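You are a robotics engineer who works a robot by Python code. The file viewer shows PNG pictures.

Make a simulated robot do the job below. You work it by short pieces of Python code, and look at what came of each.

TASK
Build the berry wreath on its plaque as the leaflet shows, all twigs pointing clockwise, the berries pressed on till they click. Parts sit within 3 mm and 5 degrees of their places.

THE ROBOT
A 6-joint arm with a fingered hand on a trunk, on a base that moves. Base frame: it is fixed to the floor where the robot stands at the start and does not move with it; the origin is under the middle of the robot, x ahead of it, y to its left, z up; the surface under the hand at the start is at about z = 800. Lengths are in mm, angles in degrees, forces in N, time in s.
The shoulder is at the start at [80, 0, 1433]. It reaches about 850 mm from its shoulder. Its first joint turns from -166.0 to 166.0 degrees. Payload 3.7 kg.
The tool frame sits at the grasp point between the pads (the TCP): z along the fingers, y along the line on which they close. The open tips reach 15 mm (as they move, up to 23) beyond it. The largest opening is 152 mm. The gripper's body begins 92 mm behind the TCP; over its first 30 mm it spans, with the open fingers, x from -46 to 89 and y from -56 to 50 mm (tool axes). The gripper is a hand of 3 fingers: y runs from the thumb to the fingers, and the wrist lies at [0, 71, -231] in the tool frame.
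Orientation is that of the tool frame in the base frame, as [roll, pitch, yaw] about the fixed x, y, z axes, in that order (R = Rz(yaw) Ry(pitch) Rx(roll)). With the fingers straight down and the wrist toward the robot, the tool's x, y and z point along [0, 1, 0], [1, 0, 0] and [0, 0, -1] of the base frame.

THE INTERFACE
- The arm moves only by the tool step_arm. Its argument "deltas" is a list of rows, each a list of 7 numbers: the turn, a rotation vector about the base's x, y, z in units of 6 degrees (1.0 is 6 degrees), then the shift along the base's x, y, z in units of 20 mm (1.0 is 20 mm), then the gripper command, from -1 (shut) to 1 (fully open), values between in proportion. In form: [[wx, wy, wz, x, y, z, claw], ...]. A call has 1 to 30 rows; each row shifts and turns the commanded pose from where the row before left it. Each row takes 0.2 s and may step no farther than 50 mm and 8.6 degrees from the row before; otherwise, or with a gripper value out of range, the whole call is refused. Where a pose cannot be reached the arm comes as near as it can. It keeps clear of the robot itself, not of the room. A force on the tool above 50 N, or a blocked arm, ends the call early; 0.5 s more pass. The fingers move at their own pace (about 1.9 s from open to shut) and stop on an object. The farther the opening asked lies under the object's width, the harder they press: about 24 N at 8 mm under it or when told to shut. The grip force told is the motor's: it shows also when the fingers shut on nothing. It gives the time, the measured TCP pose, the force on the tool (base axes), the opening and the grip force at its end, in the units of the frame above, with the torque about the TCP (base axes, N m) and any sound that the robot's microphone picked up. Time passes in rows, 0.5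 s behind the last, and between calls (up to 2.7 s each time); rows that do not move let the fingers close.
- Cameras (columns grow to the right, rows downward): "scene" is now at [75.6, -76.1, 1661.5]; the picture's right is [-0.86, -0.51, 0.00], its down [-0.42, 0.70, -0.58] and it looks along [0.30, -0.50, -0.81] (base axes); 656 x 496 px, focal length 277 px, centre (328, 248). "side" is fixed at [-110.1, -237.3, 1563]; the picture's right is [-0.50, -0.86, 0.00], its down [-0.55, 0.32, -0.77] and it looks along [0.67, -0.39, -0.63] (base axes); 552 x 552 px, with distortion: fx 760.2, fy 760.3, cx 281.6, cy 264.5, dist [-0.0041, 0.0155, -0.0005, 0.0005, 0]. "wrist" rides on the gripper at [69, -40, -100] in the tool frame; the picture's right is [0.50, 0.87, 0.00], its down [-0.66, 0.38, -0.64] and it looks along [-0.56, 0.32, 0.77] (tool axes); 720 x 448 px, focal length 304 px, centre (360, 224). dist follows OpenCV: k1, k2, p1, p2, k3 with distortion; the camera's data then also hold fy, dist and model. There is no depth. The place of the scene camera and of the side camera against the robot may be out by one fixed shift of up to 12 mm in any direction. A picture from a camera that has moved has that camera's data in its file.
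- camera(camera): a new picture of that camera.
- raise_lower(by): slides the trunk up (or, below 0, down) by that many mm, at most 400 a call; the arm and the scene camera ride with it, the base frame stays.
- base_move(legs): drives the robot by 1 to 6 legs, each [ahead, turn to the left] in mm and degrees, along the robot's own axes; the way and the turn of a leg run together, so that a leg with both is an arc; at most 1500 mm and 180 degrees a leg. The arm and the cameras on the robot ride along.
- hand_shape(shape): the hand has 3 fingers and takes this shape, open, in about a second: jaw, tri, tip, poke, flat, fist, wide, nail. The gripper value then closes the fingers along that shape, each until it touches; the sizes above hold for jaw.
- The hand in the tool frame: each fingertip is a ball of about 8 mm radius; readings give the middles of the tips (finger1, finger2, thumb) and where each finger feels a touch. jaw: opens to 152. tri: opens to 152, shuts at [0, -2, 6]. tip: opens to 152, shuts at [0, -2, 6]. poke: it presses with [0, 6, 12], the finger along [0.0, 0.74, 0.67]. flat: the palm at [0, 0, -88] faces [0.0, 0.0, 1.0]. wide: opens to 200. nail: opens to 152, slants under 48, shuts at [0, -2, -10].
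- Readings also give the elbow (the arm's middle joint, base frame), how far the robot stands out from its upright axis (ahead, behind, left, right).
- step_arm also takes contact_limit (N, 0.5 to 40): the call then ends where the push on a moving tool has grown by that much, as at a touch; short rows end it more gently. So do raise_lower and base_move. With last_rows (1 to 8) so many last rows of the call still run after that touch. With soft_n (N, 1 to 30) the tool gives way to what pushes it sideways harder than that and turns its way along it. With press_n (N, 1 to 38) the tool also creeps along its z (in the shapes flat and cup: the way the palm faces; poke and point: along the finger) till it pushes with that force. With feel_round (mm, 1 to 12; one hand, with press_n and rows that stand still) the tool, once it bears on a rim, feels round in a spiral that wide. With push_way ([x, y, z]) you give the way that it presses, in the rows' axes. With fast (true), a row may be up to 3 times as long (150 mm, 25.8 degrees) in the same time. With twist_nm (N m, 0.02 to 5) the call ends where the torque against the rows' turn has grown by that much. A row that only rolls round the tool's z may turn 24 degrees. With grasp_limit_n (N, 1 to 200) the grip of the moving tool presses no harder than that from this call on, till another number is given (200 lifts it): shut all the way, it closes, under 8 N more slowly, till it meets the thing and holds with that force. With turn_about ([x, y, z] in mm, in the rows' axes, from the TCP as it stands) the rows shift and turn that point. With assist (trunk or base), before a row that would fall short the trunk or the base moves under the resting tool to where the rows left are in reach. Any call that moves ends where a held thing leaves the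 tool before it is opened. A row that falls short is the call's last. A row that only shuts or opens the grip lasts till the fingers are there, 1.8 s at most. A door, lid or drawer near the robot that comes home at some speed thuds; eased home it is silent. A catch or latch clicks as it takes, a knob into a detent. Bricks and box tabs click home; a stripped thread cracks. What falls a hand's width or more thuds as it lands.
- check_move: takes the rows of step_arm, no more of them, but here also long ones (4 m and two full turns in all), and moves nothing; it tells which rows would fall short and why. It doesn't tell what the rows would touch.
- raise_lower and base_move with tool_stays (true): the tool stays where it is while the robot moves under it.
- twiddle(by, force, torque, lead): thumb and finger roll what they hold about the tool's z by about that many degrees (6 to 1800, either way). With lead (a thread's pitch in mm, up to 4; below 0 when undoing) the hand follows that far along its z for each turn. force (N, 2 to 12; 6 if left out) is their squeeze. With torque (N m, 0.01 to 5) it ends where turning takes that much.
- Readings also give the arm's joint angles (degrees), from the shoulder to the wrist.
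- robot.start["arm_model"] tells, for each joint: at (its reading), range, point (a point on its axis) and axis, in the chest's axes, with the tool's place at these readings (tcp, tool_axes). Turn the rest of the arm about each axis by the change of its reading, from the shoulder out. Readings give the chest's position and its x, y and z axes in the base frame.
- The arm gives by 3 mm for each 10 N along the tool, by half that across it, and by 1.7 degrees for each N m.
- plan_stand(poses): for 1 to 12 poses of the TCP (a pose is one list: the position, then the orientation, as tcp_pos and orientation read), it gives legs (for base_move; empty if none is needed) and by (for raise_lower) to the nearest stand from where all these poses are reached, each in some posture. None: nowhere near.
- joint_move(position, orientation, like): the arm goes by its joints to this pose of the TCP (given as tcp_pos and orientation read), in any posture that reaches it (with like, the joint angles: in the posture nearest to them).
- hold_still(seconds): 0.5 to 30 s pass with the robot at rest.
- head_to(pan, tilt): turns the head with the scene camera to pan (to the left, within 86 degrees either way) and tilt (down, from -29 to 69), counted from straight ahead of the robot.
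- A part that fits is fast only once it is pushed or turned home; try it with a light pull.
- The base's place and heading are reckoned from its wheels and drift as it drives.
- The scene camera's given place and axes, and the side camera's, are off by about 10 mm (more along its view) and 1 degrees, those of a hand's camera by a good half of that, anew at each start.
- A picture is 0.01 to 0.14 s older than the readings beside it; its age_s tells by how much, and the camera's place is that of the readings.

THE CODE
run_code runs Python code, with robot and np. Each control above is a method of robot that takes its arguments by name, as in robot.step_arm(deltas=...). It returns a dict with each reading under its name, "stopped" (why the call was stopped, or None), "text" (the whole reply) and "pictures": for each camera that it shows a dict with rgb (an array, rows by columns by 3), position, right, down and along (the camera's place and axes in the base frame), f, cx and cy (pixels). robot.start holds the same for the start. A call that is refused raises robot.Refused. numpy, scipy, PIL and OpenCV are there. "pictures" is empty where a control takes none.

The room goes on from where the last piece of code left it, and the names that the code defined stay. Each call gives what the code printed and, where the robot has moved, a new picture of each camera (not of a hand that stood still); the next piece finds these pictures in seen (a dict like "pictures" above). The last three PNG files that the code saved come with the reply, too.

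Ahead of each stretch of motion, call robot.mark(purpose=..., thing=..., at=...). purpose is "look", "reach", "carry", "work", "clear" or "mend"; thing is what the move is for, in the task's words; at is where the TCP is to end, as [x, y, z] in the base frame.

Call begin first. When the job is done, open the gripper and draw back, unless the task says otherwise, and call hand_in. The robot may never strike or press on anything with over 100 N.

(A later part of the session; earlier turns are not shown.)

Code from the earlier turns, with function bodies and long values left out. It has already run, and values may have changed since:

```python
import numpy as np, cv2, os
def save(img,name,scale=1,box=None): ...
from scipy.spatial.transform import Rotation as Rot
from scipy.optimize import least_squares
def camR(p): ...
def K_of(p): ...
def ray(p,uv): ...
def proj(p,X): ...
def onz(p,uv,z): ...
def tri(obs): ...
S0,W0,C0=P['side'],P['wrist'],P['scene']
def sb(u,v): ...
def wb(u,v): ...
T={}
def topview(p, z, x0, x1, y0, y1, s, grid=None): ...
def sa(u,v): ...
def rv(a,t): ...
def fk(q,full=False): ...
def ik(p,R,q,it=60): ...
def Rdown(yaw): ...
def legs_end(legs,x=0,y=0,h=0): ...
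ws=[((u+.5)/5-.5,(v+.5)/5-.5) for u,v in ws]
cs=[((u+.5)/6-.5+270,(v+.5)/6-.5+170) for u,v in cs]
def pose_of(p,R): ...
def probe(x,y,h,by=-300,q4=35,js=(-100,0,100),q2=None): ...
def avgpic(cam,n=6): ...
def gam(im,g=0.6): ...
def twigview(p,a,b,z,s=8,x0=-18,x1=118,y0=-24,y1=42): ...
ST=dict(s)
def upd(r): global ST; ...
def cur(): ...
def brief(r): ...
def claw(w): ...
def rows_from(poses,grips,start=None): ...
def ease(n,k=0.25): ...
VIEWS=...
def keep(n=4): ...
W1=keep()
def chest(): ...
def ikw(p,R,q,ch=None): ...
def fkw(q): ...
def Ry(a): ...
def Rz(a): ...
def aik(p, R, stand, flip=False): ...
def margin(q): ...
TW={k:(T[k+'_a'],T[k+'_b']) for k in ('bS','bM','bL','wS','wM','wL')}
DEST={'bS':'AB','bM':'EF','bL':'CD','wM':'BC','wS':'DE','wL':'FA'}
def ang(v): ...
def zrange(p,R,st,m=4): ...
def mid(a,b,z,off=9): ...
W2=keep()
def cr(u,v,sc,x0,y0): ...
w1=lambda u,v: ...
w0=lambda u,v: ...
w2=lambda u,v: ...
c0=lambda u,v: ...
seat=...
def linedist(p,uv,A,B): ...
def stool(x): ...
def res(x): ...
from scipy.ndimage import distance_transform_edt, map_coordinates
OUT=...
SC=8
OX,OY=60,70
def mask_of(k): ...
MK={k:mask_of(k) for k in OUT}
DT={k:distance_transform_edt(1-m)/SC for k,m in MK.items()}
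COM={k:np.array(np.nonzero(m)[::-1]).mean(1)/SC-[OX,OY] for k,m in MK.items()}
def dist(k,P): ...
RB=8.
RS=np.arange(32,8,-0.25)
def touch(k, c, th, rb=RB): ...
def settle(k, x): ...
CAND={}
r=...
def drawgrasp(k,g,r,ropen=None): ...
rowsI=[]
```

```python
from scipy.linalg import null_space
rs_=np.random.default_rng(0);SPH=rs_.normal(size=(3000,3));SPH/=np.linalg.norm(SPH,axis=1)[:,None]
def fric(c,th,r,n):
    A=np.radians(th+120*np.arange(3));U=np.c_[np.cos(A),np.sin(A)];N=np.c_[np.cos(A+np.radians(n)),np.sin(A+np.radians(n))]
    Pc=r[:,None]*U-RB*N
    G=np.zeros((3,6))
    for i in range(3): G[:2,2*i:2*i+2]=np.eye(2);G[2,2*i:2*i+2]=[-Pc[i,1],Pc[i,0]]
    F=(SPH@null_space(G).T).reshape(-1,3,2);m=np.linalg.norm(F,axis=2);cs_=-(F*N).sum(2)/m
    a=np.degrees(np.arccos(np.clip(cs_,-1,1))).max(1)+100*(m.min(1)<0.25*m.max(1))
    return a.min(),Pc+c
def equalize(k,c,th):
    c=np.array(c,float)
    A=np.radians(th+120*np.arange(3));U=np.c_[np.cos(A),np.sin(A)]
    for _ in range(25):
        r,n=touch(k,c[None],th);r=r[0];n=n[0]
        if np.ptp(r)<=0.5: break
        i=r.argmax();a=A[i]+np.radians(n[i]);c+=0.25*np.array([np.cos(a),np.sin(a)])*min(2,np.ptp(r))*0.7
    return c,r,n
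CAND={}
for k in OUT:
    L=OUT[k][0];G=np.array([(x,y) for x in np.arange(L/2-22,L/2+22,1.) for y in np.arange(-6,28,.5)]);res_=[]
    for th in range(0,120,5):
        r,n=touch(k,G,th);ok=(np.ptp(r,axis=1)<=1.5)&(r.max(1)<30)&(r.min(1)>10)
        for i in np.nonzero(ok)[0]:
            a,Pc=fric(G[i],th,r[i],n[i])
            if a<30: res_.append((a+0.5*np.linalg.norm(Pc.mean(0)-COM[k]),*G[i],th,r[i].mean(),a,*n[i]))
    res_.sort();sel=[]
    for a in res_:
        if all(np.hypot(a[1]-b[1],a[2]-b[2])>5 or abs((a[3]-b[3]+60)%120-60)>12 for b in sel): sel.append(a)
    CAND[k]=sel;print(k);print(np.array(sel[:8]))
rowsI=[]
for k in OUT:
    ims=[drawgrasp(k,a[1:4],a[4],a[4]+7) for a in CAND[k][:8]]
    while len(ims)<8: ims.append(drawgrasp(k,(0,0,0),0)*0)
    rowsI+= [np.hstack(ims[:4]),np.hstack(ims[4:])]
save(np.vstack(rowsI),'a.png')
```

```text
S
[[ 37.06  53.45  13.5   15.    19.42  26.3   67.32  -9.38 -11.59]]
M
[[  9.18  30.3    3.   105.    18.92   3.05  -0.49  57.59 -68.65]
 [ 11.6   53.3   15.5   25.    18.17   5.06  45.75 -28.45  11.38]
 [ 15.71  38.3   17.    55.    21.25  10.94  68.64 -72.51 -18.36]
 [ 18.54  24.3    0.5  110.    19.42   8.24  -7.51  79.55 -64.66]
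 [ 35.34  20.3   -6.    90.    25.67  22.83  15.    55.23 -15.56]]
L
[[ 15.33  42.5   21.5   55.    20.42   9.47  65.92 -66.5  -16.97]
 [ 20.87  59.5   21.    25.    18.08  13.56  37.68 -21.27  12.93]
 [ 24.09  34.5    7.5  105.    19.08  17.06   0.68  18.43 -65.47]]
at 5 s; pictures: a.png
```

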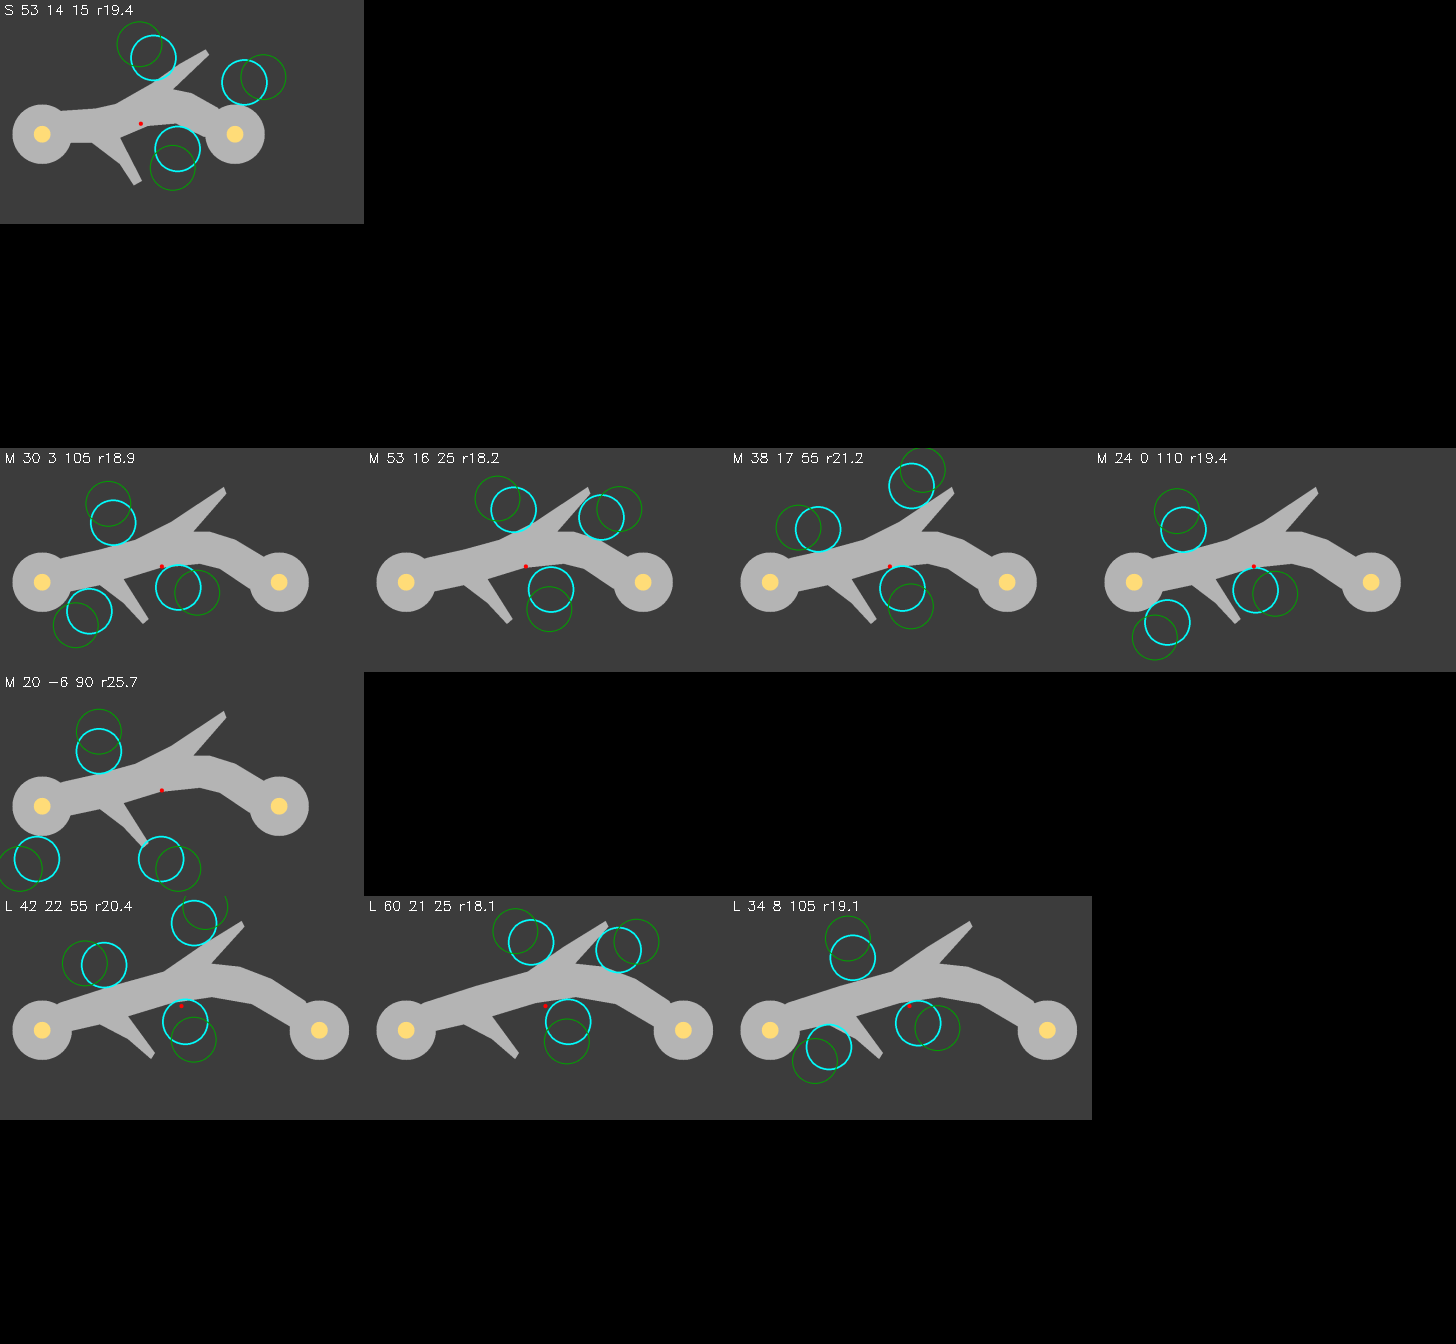

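```python
def search(k,rb=8.):
    global RS
    L=OUT[k][0];G=np.array([(x,y) for x in np.arange(L/2-22,L/2+22,1.) for y in np.arange(-6,28,.5)]);res_=[]
    for ro in (24,26,28,30):
        RS=np.arange(ro,8,-.25)
        for th in range(0,120,5):
            A=np.radians(th+120*np.arange(3));U=np.c_[np.cos(A),np.sin(A)]
            cl=dist(k,G[:,None,:]+ro*U[None]).min(1)-rb;Gk=G[cl>=1.8];ck=cl[cl>=1.8]
            if not len(Gk): continue
            r,n=touch(k,Gk,th,rb);ok=(np.ptp(r,axis=1)<=1.5)&(r.min(1)>10)
            for i in np.nonzero(ok)[0]:
                a,Pc=fric(Gk[i],th,r[i],n[i])
                if a<32: res_.append((a+0.5*np.linalg.norm(Pc.mean(0)-COM[k])-2*min(ck[i],4),*Gk[i],th,r[i].mean(),ro,ck[i],a,*n[i]))
    res_.sort();sel=[]
    for a in res_:
        if all(np.hypot(a[1]-b[1],a[2]-b[2])>4 or abs((a[3]-b[3]+60)%120-60)>12 for b in sel): sel.append(a)
    return sel
rowsI=[]
for k in OUT:
    CAND[k]=search(k);print(k);print(np.array(CAND[k][:8]))
    ims=[drawgrasp(k,a[1:4],a[4],a[5]) for a in CAND[k][:8]]
    while len(ims)<8: ims.append(drawgrasp(k,(0,0,0),0)*0)
    rowsI+= [np.hstack(ims[:4]),np.hstack(ims[4:])]
save(np.vstack(rowsI),'a.png')
```

```text
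S
[[ 29.45  53.45  13.5   15.    19.42  26.     3.81  26.3   67.32  -9.38 -11.59]
 [ 32.66  20.45  -2.   110.    19.25  26.     2.07  27.25 -13.71  65.89 -11.54]]
M
[[  3.6   53.3   15.5   25.    18.17  26.     4.24   5.06  45.75 -28.45  11.38]
 [ 10.86  39.3   17.5   55.    21.17  30.     2.68  11.48  66.71 -71.41 -18.92]
 [ 12.58  24.3    0.5  110.    19.42  30.     2.98   8.24  -7.51  79.55 -64.66]
 [ 28.76  57.3   16.    15.    18.58  26.     4.24  28.42  44.03 -11.39  21.03]
 [ 29.05  20.3   -6.    90.    25.67  30.     3.14  22.83  15.    55.23 -15.56]]
L
[[  7.67  43.5   22.    55.    20.33  30.     3.85   9.55  66.02 -69.45 -15.59]
 [ 12.87  59.5   21.    25.    18.08  28.     5.3   13.56  37.68 -21.27  12.93]]
at 5 s; pictures: a.png
```

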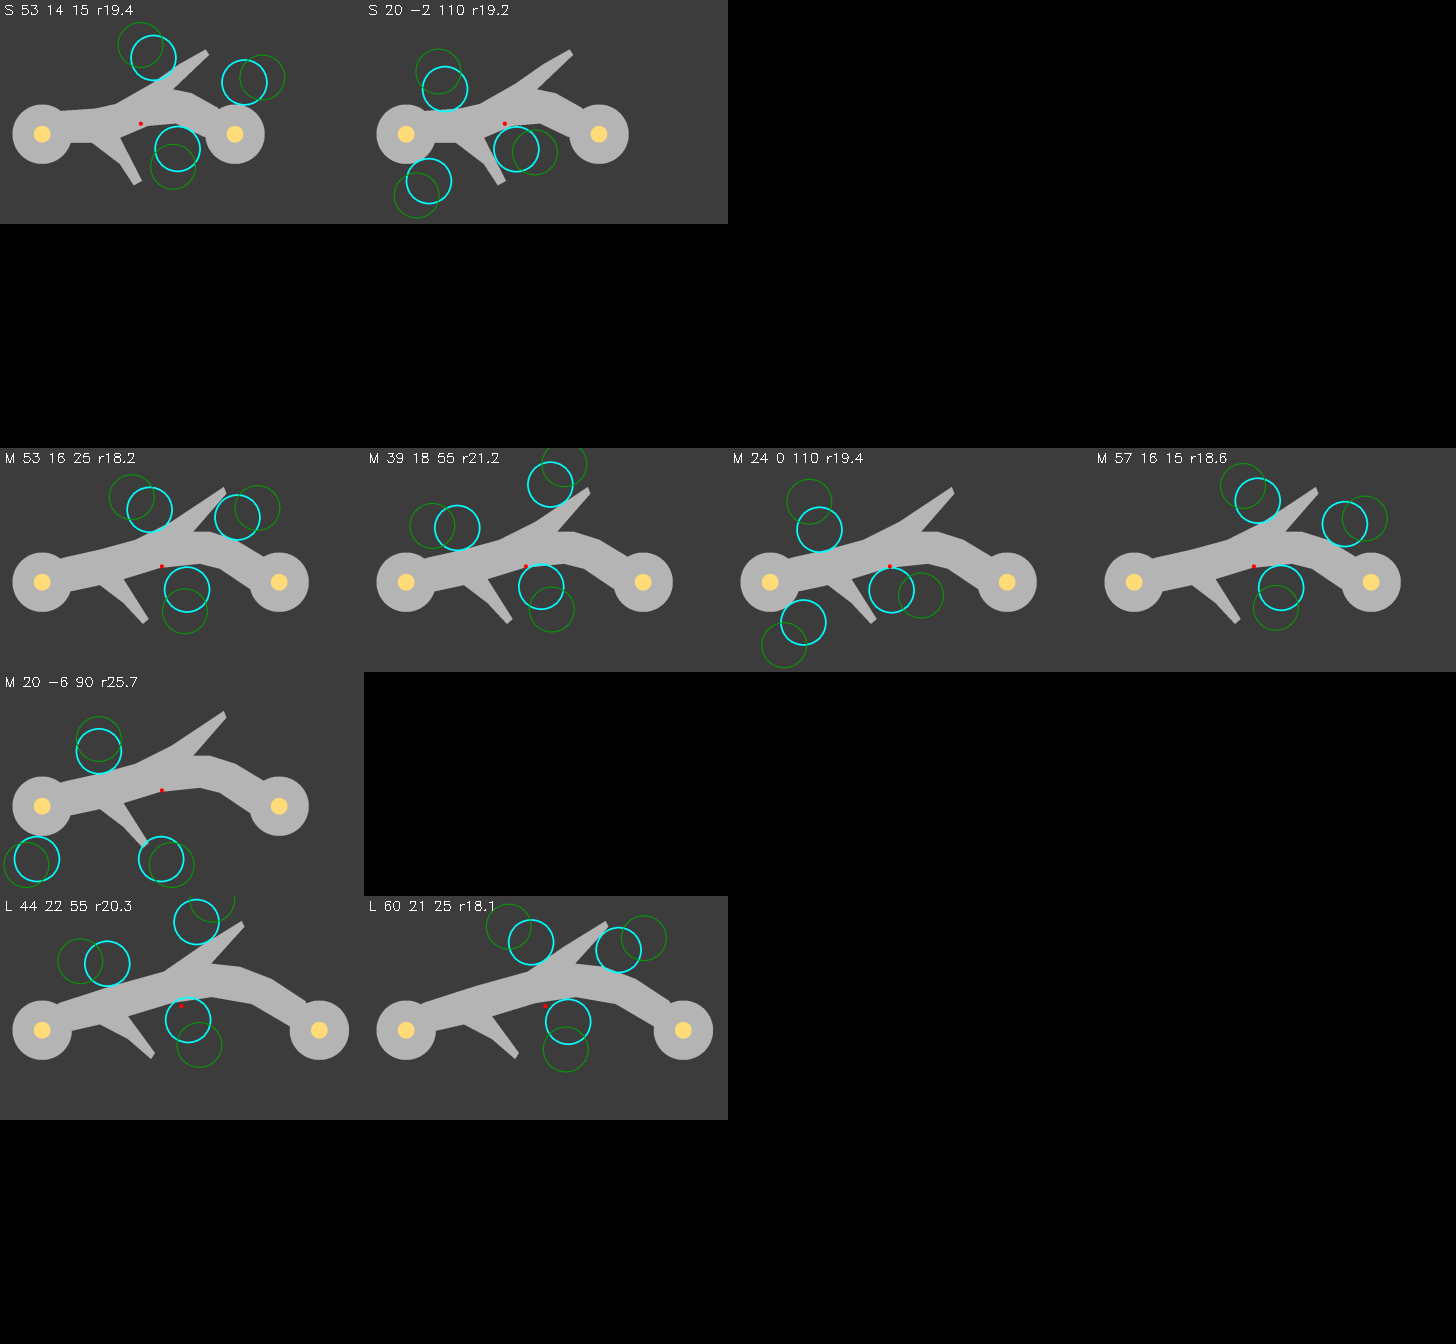

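```python
robot.mark(purpose='reach',thing='short brown twig',at=[470,-351,1039])
r=upd(robot.base_move(legs=[[0,-68]],tool_stays=True));print(r['text'])
x,y,h=r['robot x, y, heading']
for pos,yw in (([619,-808,825],-145),([700,-795,825],-145),([650,-800,825],-145),([484,-875,825],-145)):
    pr=robot.plan_stand(poses=[pos+[180,0,yw]]);print(pos,pr['legs'],pr['by'],legs_end(pr['legs'],x,y,np.radians(h)) if pr['legs'] else None)
```

```text
time_s: 15.3
tcp_pos: [470.0, -349.7, 1039.8]
orientation: [179.8, 0.0, -40.0]
wrist_force: [0.9, 0.7, -0.6]
moment: [0.01, 0.01, -0.01]
grip_width: 123.0
grasp_force: 0.0
shape: nail
fingertips: [[61.0, 35.1, 5.5], [-60.8, 35.2, 6.2], [-1.1, -71.2, 5.9]]
joint angles: [-28.2, 43.0, 0.0, 68.7, 41.8, -106.4, 104.4]
elbow: [228.1, -241.2, 1207.4]
trunk travel left (down, up): [-793.0, 47.0]
robot x, y, heading: [0.0, -1.2, -68.0]
stands out: [593.0, 268.0, 401.0, 304.0]
chest position: [-0.3, 0.2, 1432.1]
chest axes: [[0.3749, -0.9271, 0.0], [0.9271, 0.3749, -0.0002], [0.0002, 0.0, 1.0]]
head pan, tilt: [-59.0, 54.4]
[619, -808, 825] [[375.0, 0.0]] -400.0 [ 140.48 -348.89  -68.  ]
[700, -795, 825] [[375.0, 0.0], [0.0, 15.0]] -400.0 [ 140.48 -348.89  -53.  ]
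[650, -800, 825] [[375.0, 0.0]] -300.0 [ 140.48 -348.89  -68.  ]
[484, -875, 825] [[375.0, 0.0], [0.0, 60.0]] -300.0 [ 140.48 -348.89   -8.  ]
at 15 s; pictures: scene, wrist, side
```

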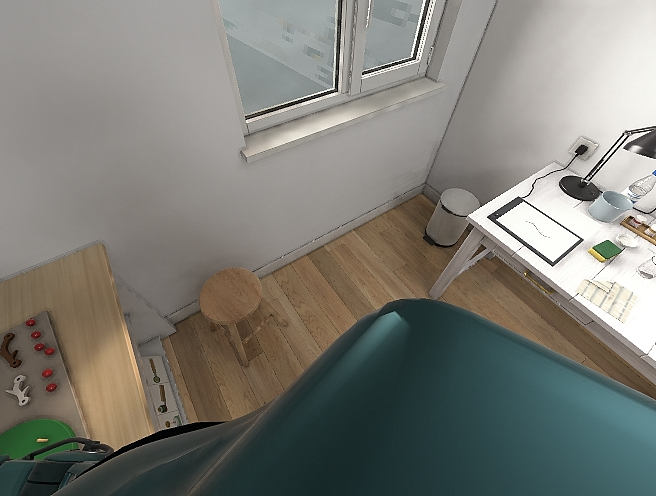

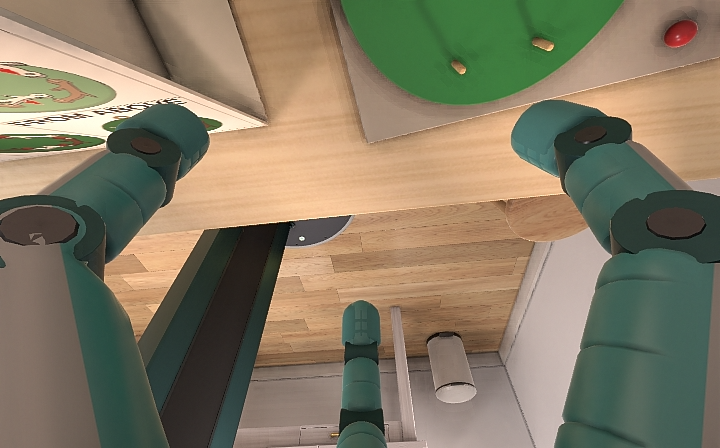

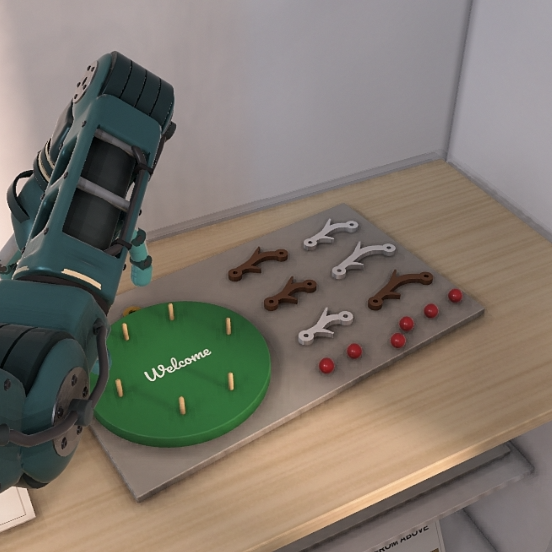

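```python
W3=keep();C3=avgpic('scene',6)
save(gam(C3['rgb'],.8),'a.png',7,(120,260,300,440))
print(C3['position'],onz(C3,(245,364),0),onz(C3,(172,330),0),[onz(C3,uv,100) for uv in ((160,340),(187,420))])
save(topview(C3,100,200,700,-1150,-300,1.5,100),'b.png')
```

```text
[ -41.8  -98.5 1661.1] [ 105.93 -685.5     0.  ] [  370.51 -1130.18    -0.  ] [array([  418.72, -1051.87,   100.  ]), array([ 437.05, -587.83,  100.  ])]
at 15 s; pictures: a.png, b.png
```

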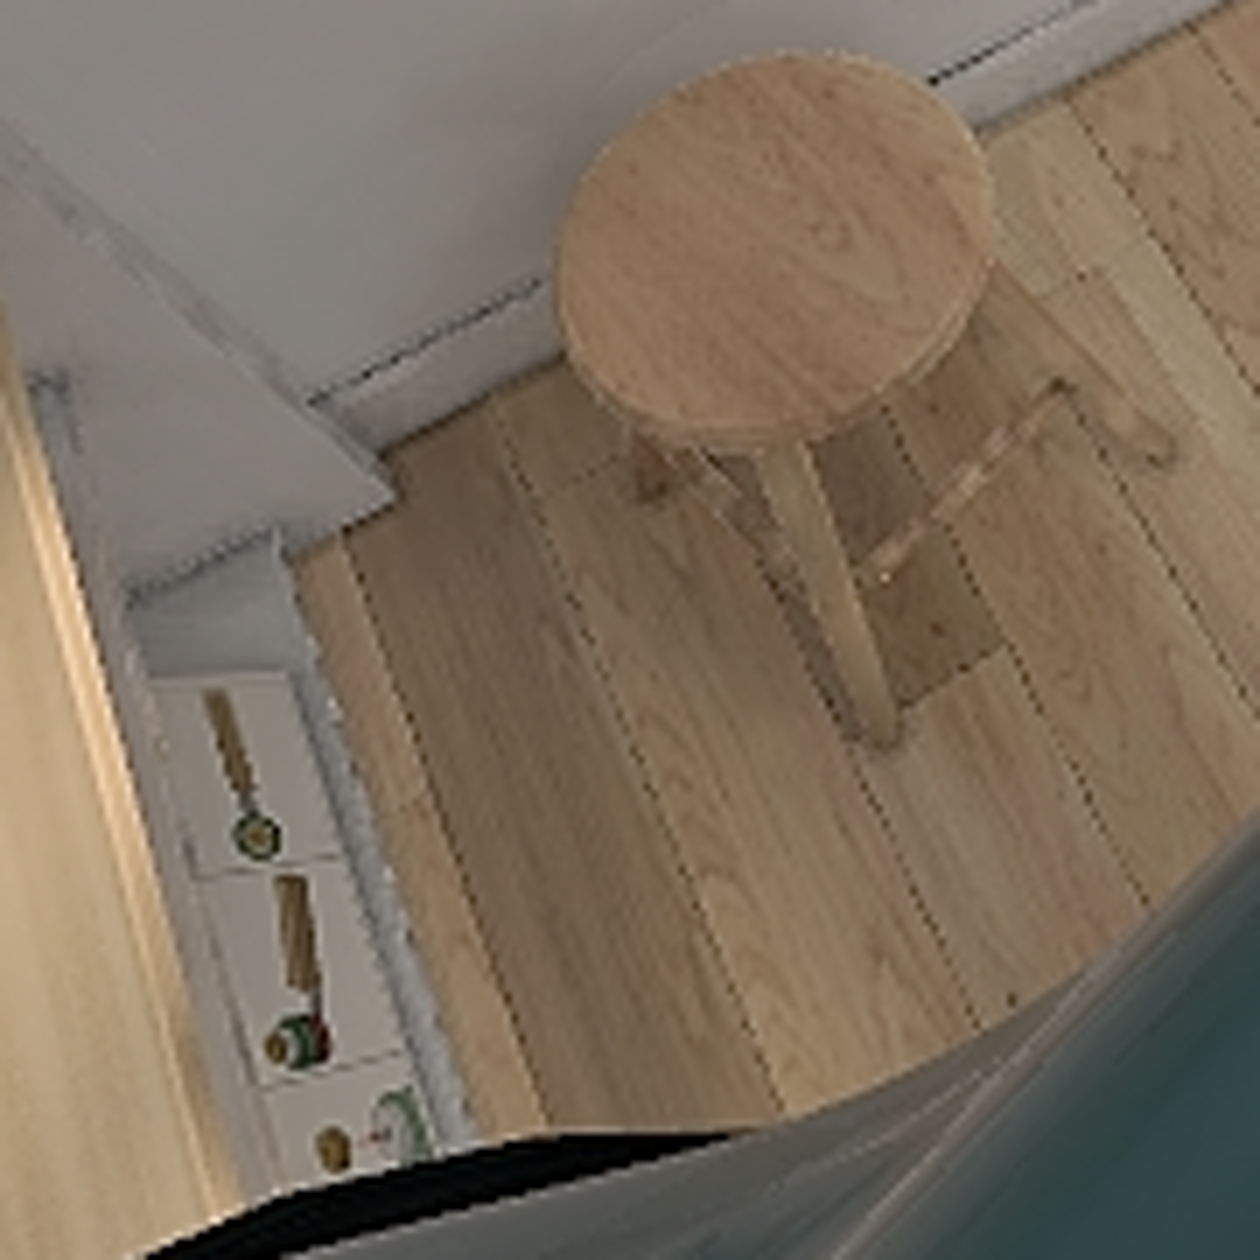

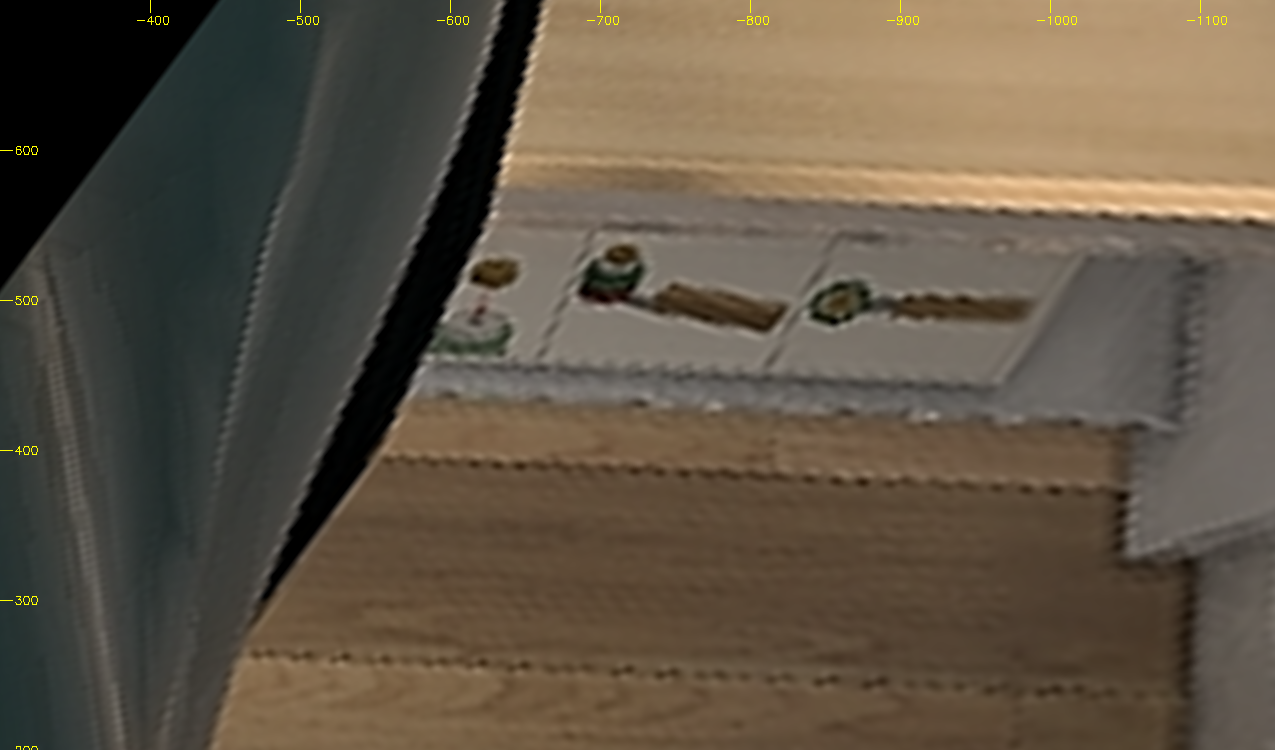

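```python
robot.mark(purpose='reach',thing='short brown twig',at=[609,-693,1040])
r=upd(robot.base_move(legs=[[370,0]]));print(r['text'])
EP=1
W4=keep()
save(W4['rgb'],'a.png',2)
```

```text
time_s: 17.5
tcp_pos: [611.2, -695.1, 1039.3]
orientation: [179.9, 0.2, -40.2]
wrist_force: [0.4, -0.5, 0.5]
moment: [0.04, 0.04, -0.02]
grip_width: 123.0
grasp_force: 0.1
shape: nail
fingertips: [[61.0, 35.1, 5.5], [-60.8, 35.2, 6.2], [-1.1, -71.2, 5.9]]
joint angles: [-28.1, 43.1, 0.0, 68.6, 41.9, -106.4, 104.4]
elbow: [367.7, -582.0, 1208.6]
trunk travel left (down, up): [-793.0, 47.0]
robot x, y, heading: [144.2, -343.0, -68.1]
stands out: [596.0, 268.0, 400.0, 304.0]
chest position: [141.7, -343.6, 1432.9]
chest axes: [[0.3719, -0.9283, -0.0031], [0.9283, 0.3719, -0.0001], [0.0012, -0.0028, 1.0]]
head pan, tilt: [-59.0, 54.4]
at 18 s; pictures: scene, wrist, side, a.png
```

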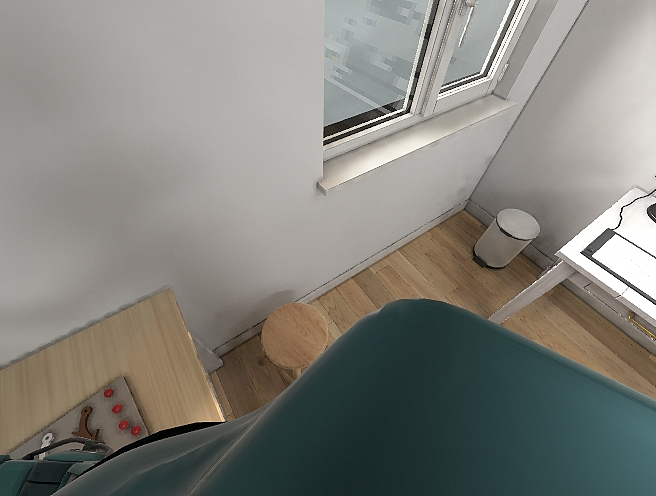

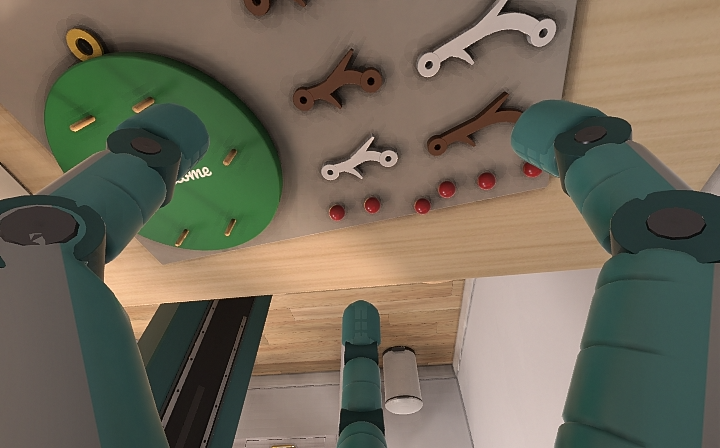

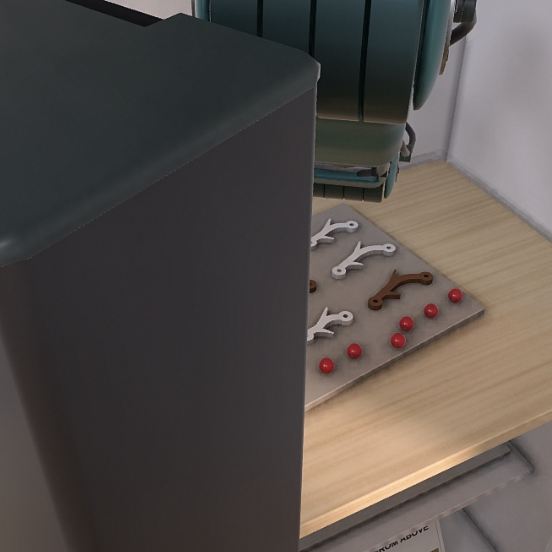

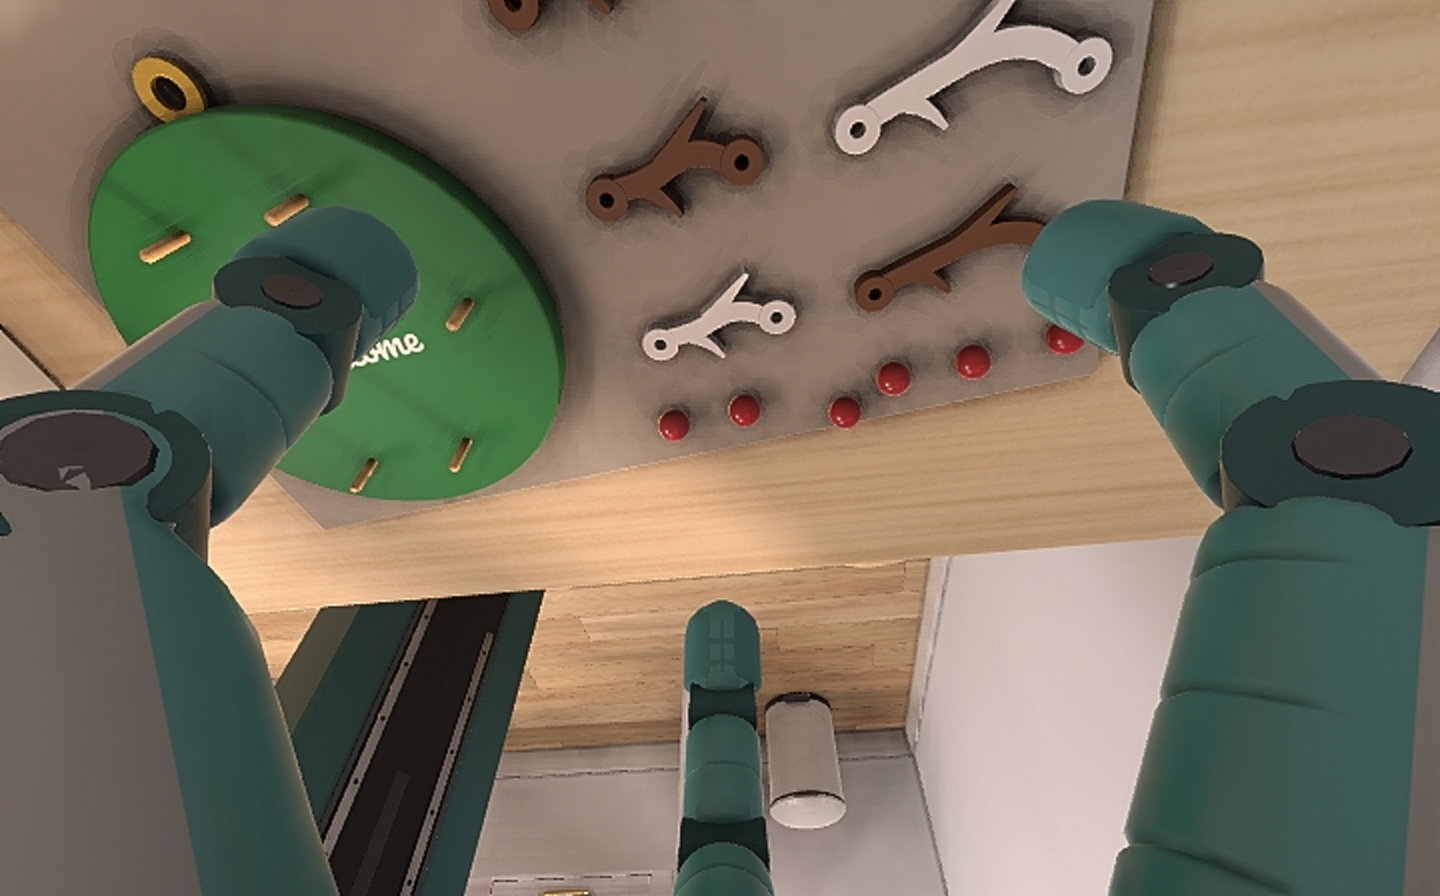

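```python
x,y,h=ST['robot x, y, heading']
for z in (600,500,400,300,200,100):
    pos=[-150,-650,z];pr=robot.plan_stand(poses=[pos+[180,0,-190]]);print(pos,pr['legs'],pr['by'])
GR={'S':[(53.5,13.5,15),(20.5,-2,110)],'M':[(53.3,15.5,25),(39.3,17.5,55),(27,2,107)],'L':[(43.5,22,55),(59.5,21,25)]}
def gpose(a,b,g,z,kk):
    u=(b-a)[:2];u=u/np.linalg.norm(u);n=np.array([-u[1],u[0]])
    return np.r_[a[:2]+g[0]*u+g[1]*n,z],(ang(u)+g[2]+30+120*kk+180)%360-180
def zr2(p,yaw,st,dzs=(0,40),m=3):
    ok=[];R=Rdown(yaw)
    for z in range(1000,1480,10):
        good=True
        for dz in dzs:
            q,d,el=aik(np.array(p)+[0,0,dz],R,(*st,z))
            if margin(q)<m or d>604 or el[2]<930: good=False;break
        if good: ok.append(z);q7=q[6]
    return (ok[0],ok[-1],round(q7)) if ok else None
for hh in (-68,-35):
    st=(141.7,-343.6,hh);print(st)
    for k,(a,b) in TW.items():
        pa,pb=T['p'+DEST[k][0]],T['p'+DEST[k][1]]
        for g in GR[k[1]]:
            for kk in range(3):
                p,yw=gpose(a,b,g,820,kk);p2,yw2=gpose(pa,pb,g,838,kk);A=zr2(p,yw,st);B=zr2(p2,yw2,st)
                if A and B: print(' ',k,g,kk,'pick',round(yw),A,'place',round(yw2),B)
```

```text
[-150, -650, 600] [] -300.0
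[-150, -650, 500] [] -400.0
[-150, -650, 400] [] -500.0
[-150, -650, 300] [] -600.0
[-150, -650, 200] [] -700.0
[-150, -650, 100] [[0.0, 63.4], [-167.7, 0.0], [0.0, -63.4]] -700.0
(141.7, -343.6, -68)
  bS (53.5, 13.5, 15) 0 pick -41 (1190, 1350, 92) place -40 (1200, 1470, 104)
  bS (53.5, 13.5, 15) 2 pick -161 (1180, 1420, -123) place -160 (1210, 1470, -98)
  bS (20.5, -2, 110) 1 pick 174 (1180, 1420, -98) place 175 (1330, 1450, -77)
  bS (20.5, -2, 110) 2 pick -66 (1200, 1440, 108) place -65 (1230, 1470, 138)
  bM (53.3, 15.5, 25) 2 pick -150 (1100, 1320, -134) place -24 (1300, 1470, 105)
  bM (27, 2, 107) 1 pick 172 (1090, 1280, -100) place -62 (1280, 1470, 138)
  bL (43.5, 22, 55) 1 pick 120 (1240, 1250, -77) place 0 (1440, 1470, 64)
  wS (20.5, -2, 110) 1 pick 175 (1240, 1470, -102) place -5 (1430, 1470, 76)
  wL (43.5, 22, 55) 2 pick -121 (1300, 1320, 168) place -60 (1250, 1470, 144)
(141.7, -343.6, -35)
  bS (53.5, 13.5, 15) 0 pick -41 (1230, 1370, 86) place -40 (1230, 1470, 103)
  bS (53.5, 13.5, 15) 2 pick -161 (1200, 1440, -128) place -160 (1220, 1470, -105)
  bS (20.5, -2, 110) 1 pick 174 (1200, 1450, -99) place 175 (1340, 1470, -81)
  bS (20.5, -2, 110) 2 pick -66 (1210, 1450, 103) place -65 (1250, 1470, 134)
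  bM (53.3, 15.5, 25) 2 pick -150 (1130, 1360, -137) place -24 (1320, 1470, 100)
  bM (27, 2, 107) 1 pick 172 (1120, 1330, -101) place -62 (1280, 1470, 130)
  bL (43.5, 22, 55) 1 pick 120 (1230, 1270, -80) place 0 (1470, 1470, 60)
  wS (20.5, -2, 110) 1 pick 175 (1250, 1470, -108) place -5 (1460, 1470, 70)
  wM (53.3, 15.5, 25) 2 pick -151 (1000, 1150, -155) place 157 (1360, 1470, -76)
  wM (27, 2, 107) 2 pick -69 (1020, 1120, 118) place -121 (1250, 1470, -158)
  wL (43.5, 22, 55) 2 pick -121 (1110, 1340, 161) place -60 (1260, 1470, 140)
at 18 s; pictures: scene, wrist, side
```

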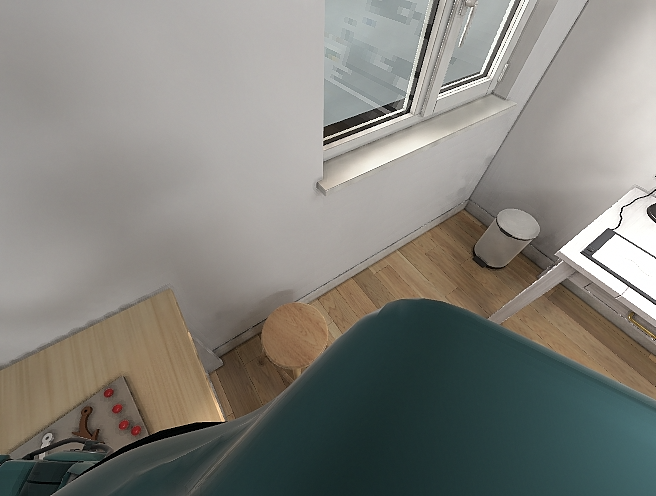

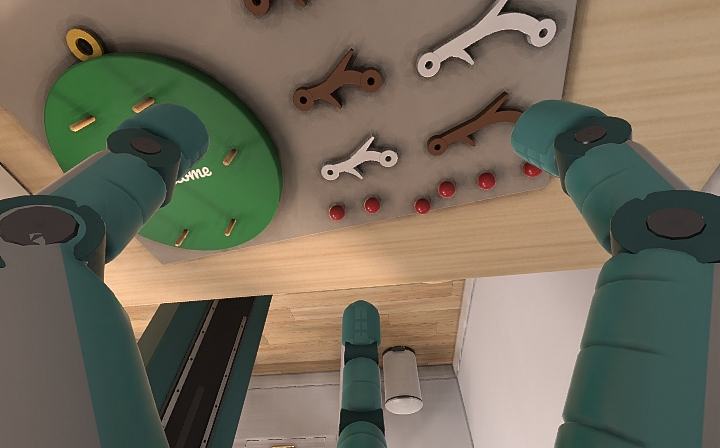

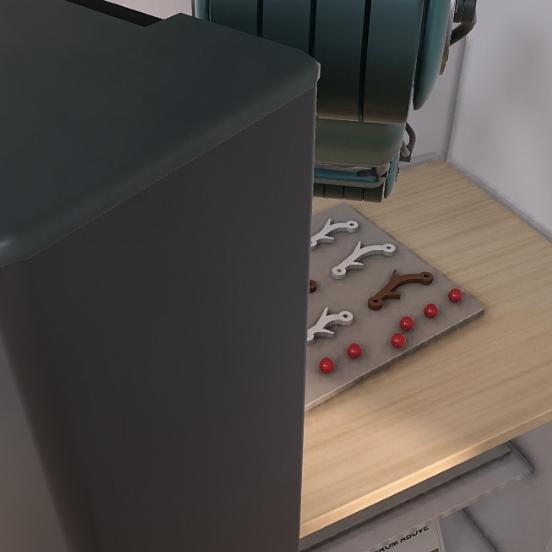

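```python
for v in VIEWS:
    pc=v['pic'];q=np.array(v['st']['joint angles']);p,R=fk(q);c=np.array(v['st']['chest position']);A=np.array(v['st']['chest axes']).T
    M=camR(pc)@v['R'];M0=camR(VIEWS[0]['pic'])@VIEWS[0]['R'];Mf=camR(pc)@A@R
    print(v['R'].T@(pc['position']-v['p']),Rot.from_matrix(M0.T@M).as_rotvec(degrees=True),'| fk',(A@R).T@(pc['position']-A@p-c),Rot.from_matrix(M0.T@Mf).as_rotvec(degrees=True))
save(W4['rgb'],'a.png',8,(55,85,175,145))
save(W3['rgb'],'b.png',8,(440,20,570,90))
save(W4['rgb'],'c.png',8,(285,40,410,120))
a=robot.camera(camera='wrist');b=robot.camera(camera='wrist');print(a['text']);print(a['pictures']['wrist']['position'],b['pictures']['wrist']['position'],np.std(a['pictures']['wrist']['rgb'].astype(float)-b['pictures']['wrist']['rgb']))
```

```text
[ 67.8  -37.67 -97.83] [0. 0. 0.] | fk [ 67.34 -37.9  -98.82] [-0.03 -0.02 -0.02]
[ 67.99 -39.81 -98.96] [-0.04 -0.07 -0.07] | fk [ 67.46 -39.1  -99.6 ] [-0.11  0.04 -0.01]
[ 69.25 -40.42 -98.7 ] [-0.06 -0.1   0.09] | fk [ 71.1  -39.67 -99.13] [-0.09 -0.14  0.07]
[ 69.04 -39.18 -99.24] [-0.08 -0.08  0.07] | fk [ 69.06 -39.   -99.36] [-0.15 -0.06  0.03]
[ 68.01 -39.79 -98.31] [-0.09  0.02 -0.  ] | fk [ 68.92 -39.89 -97.98] [-0.07  0.09  0.  ]
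taken
[ 689.2 -708.7 1137.3] [ 689.2 -708.7 1137.3] 2.356123785640714
at 18 s; pictures: a.png, b.png, c.png
```

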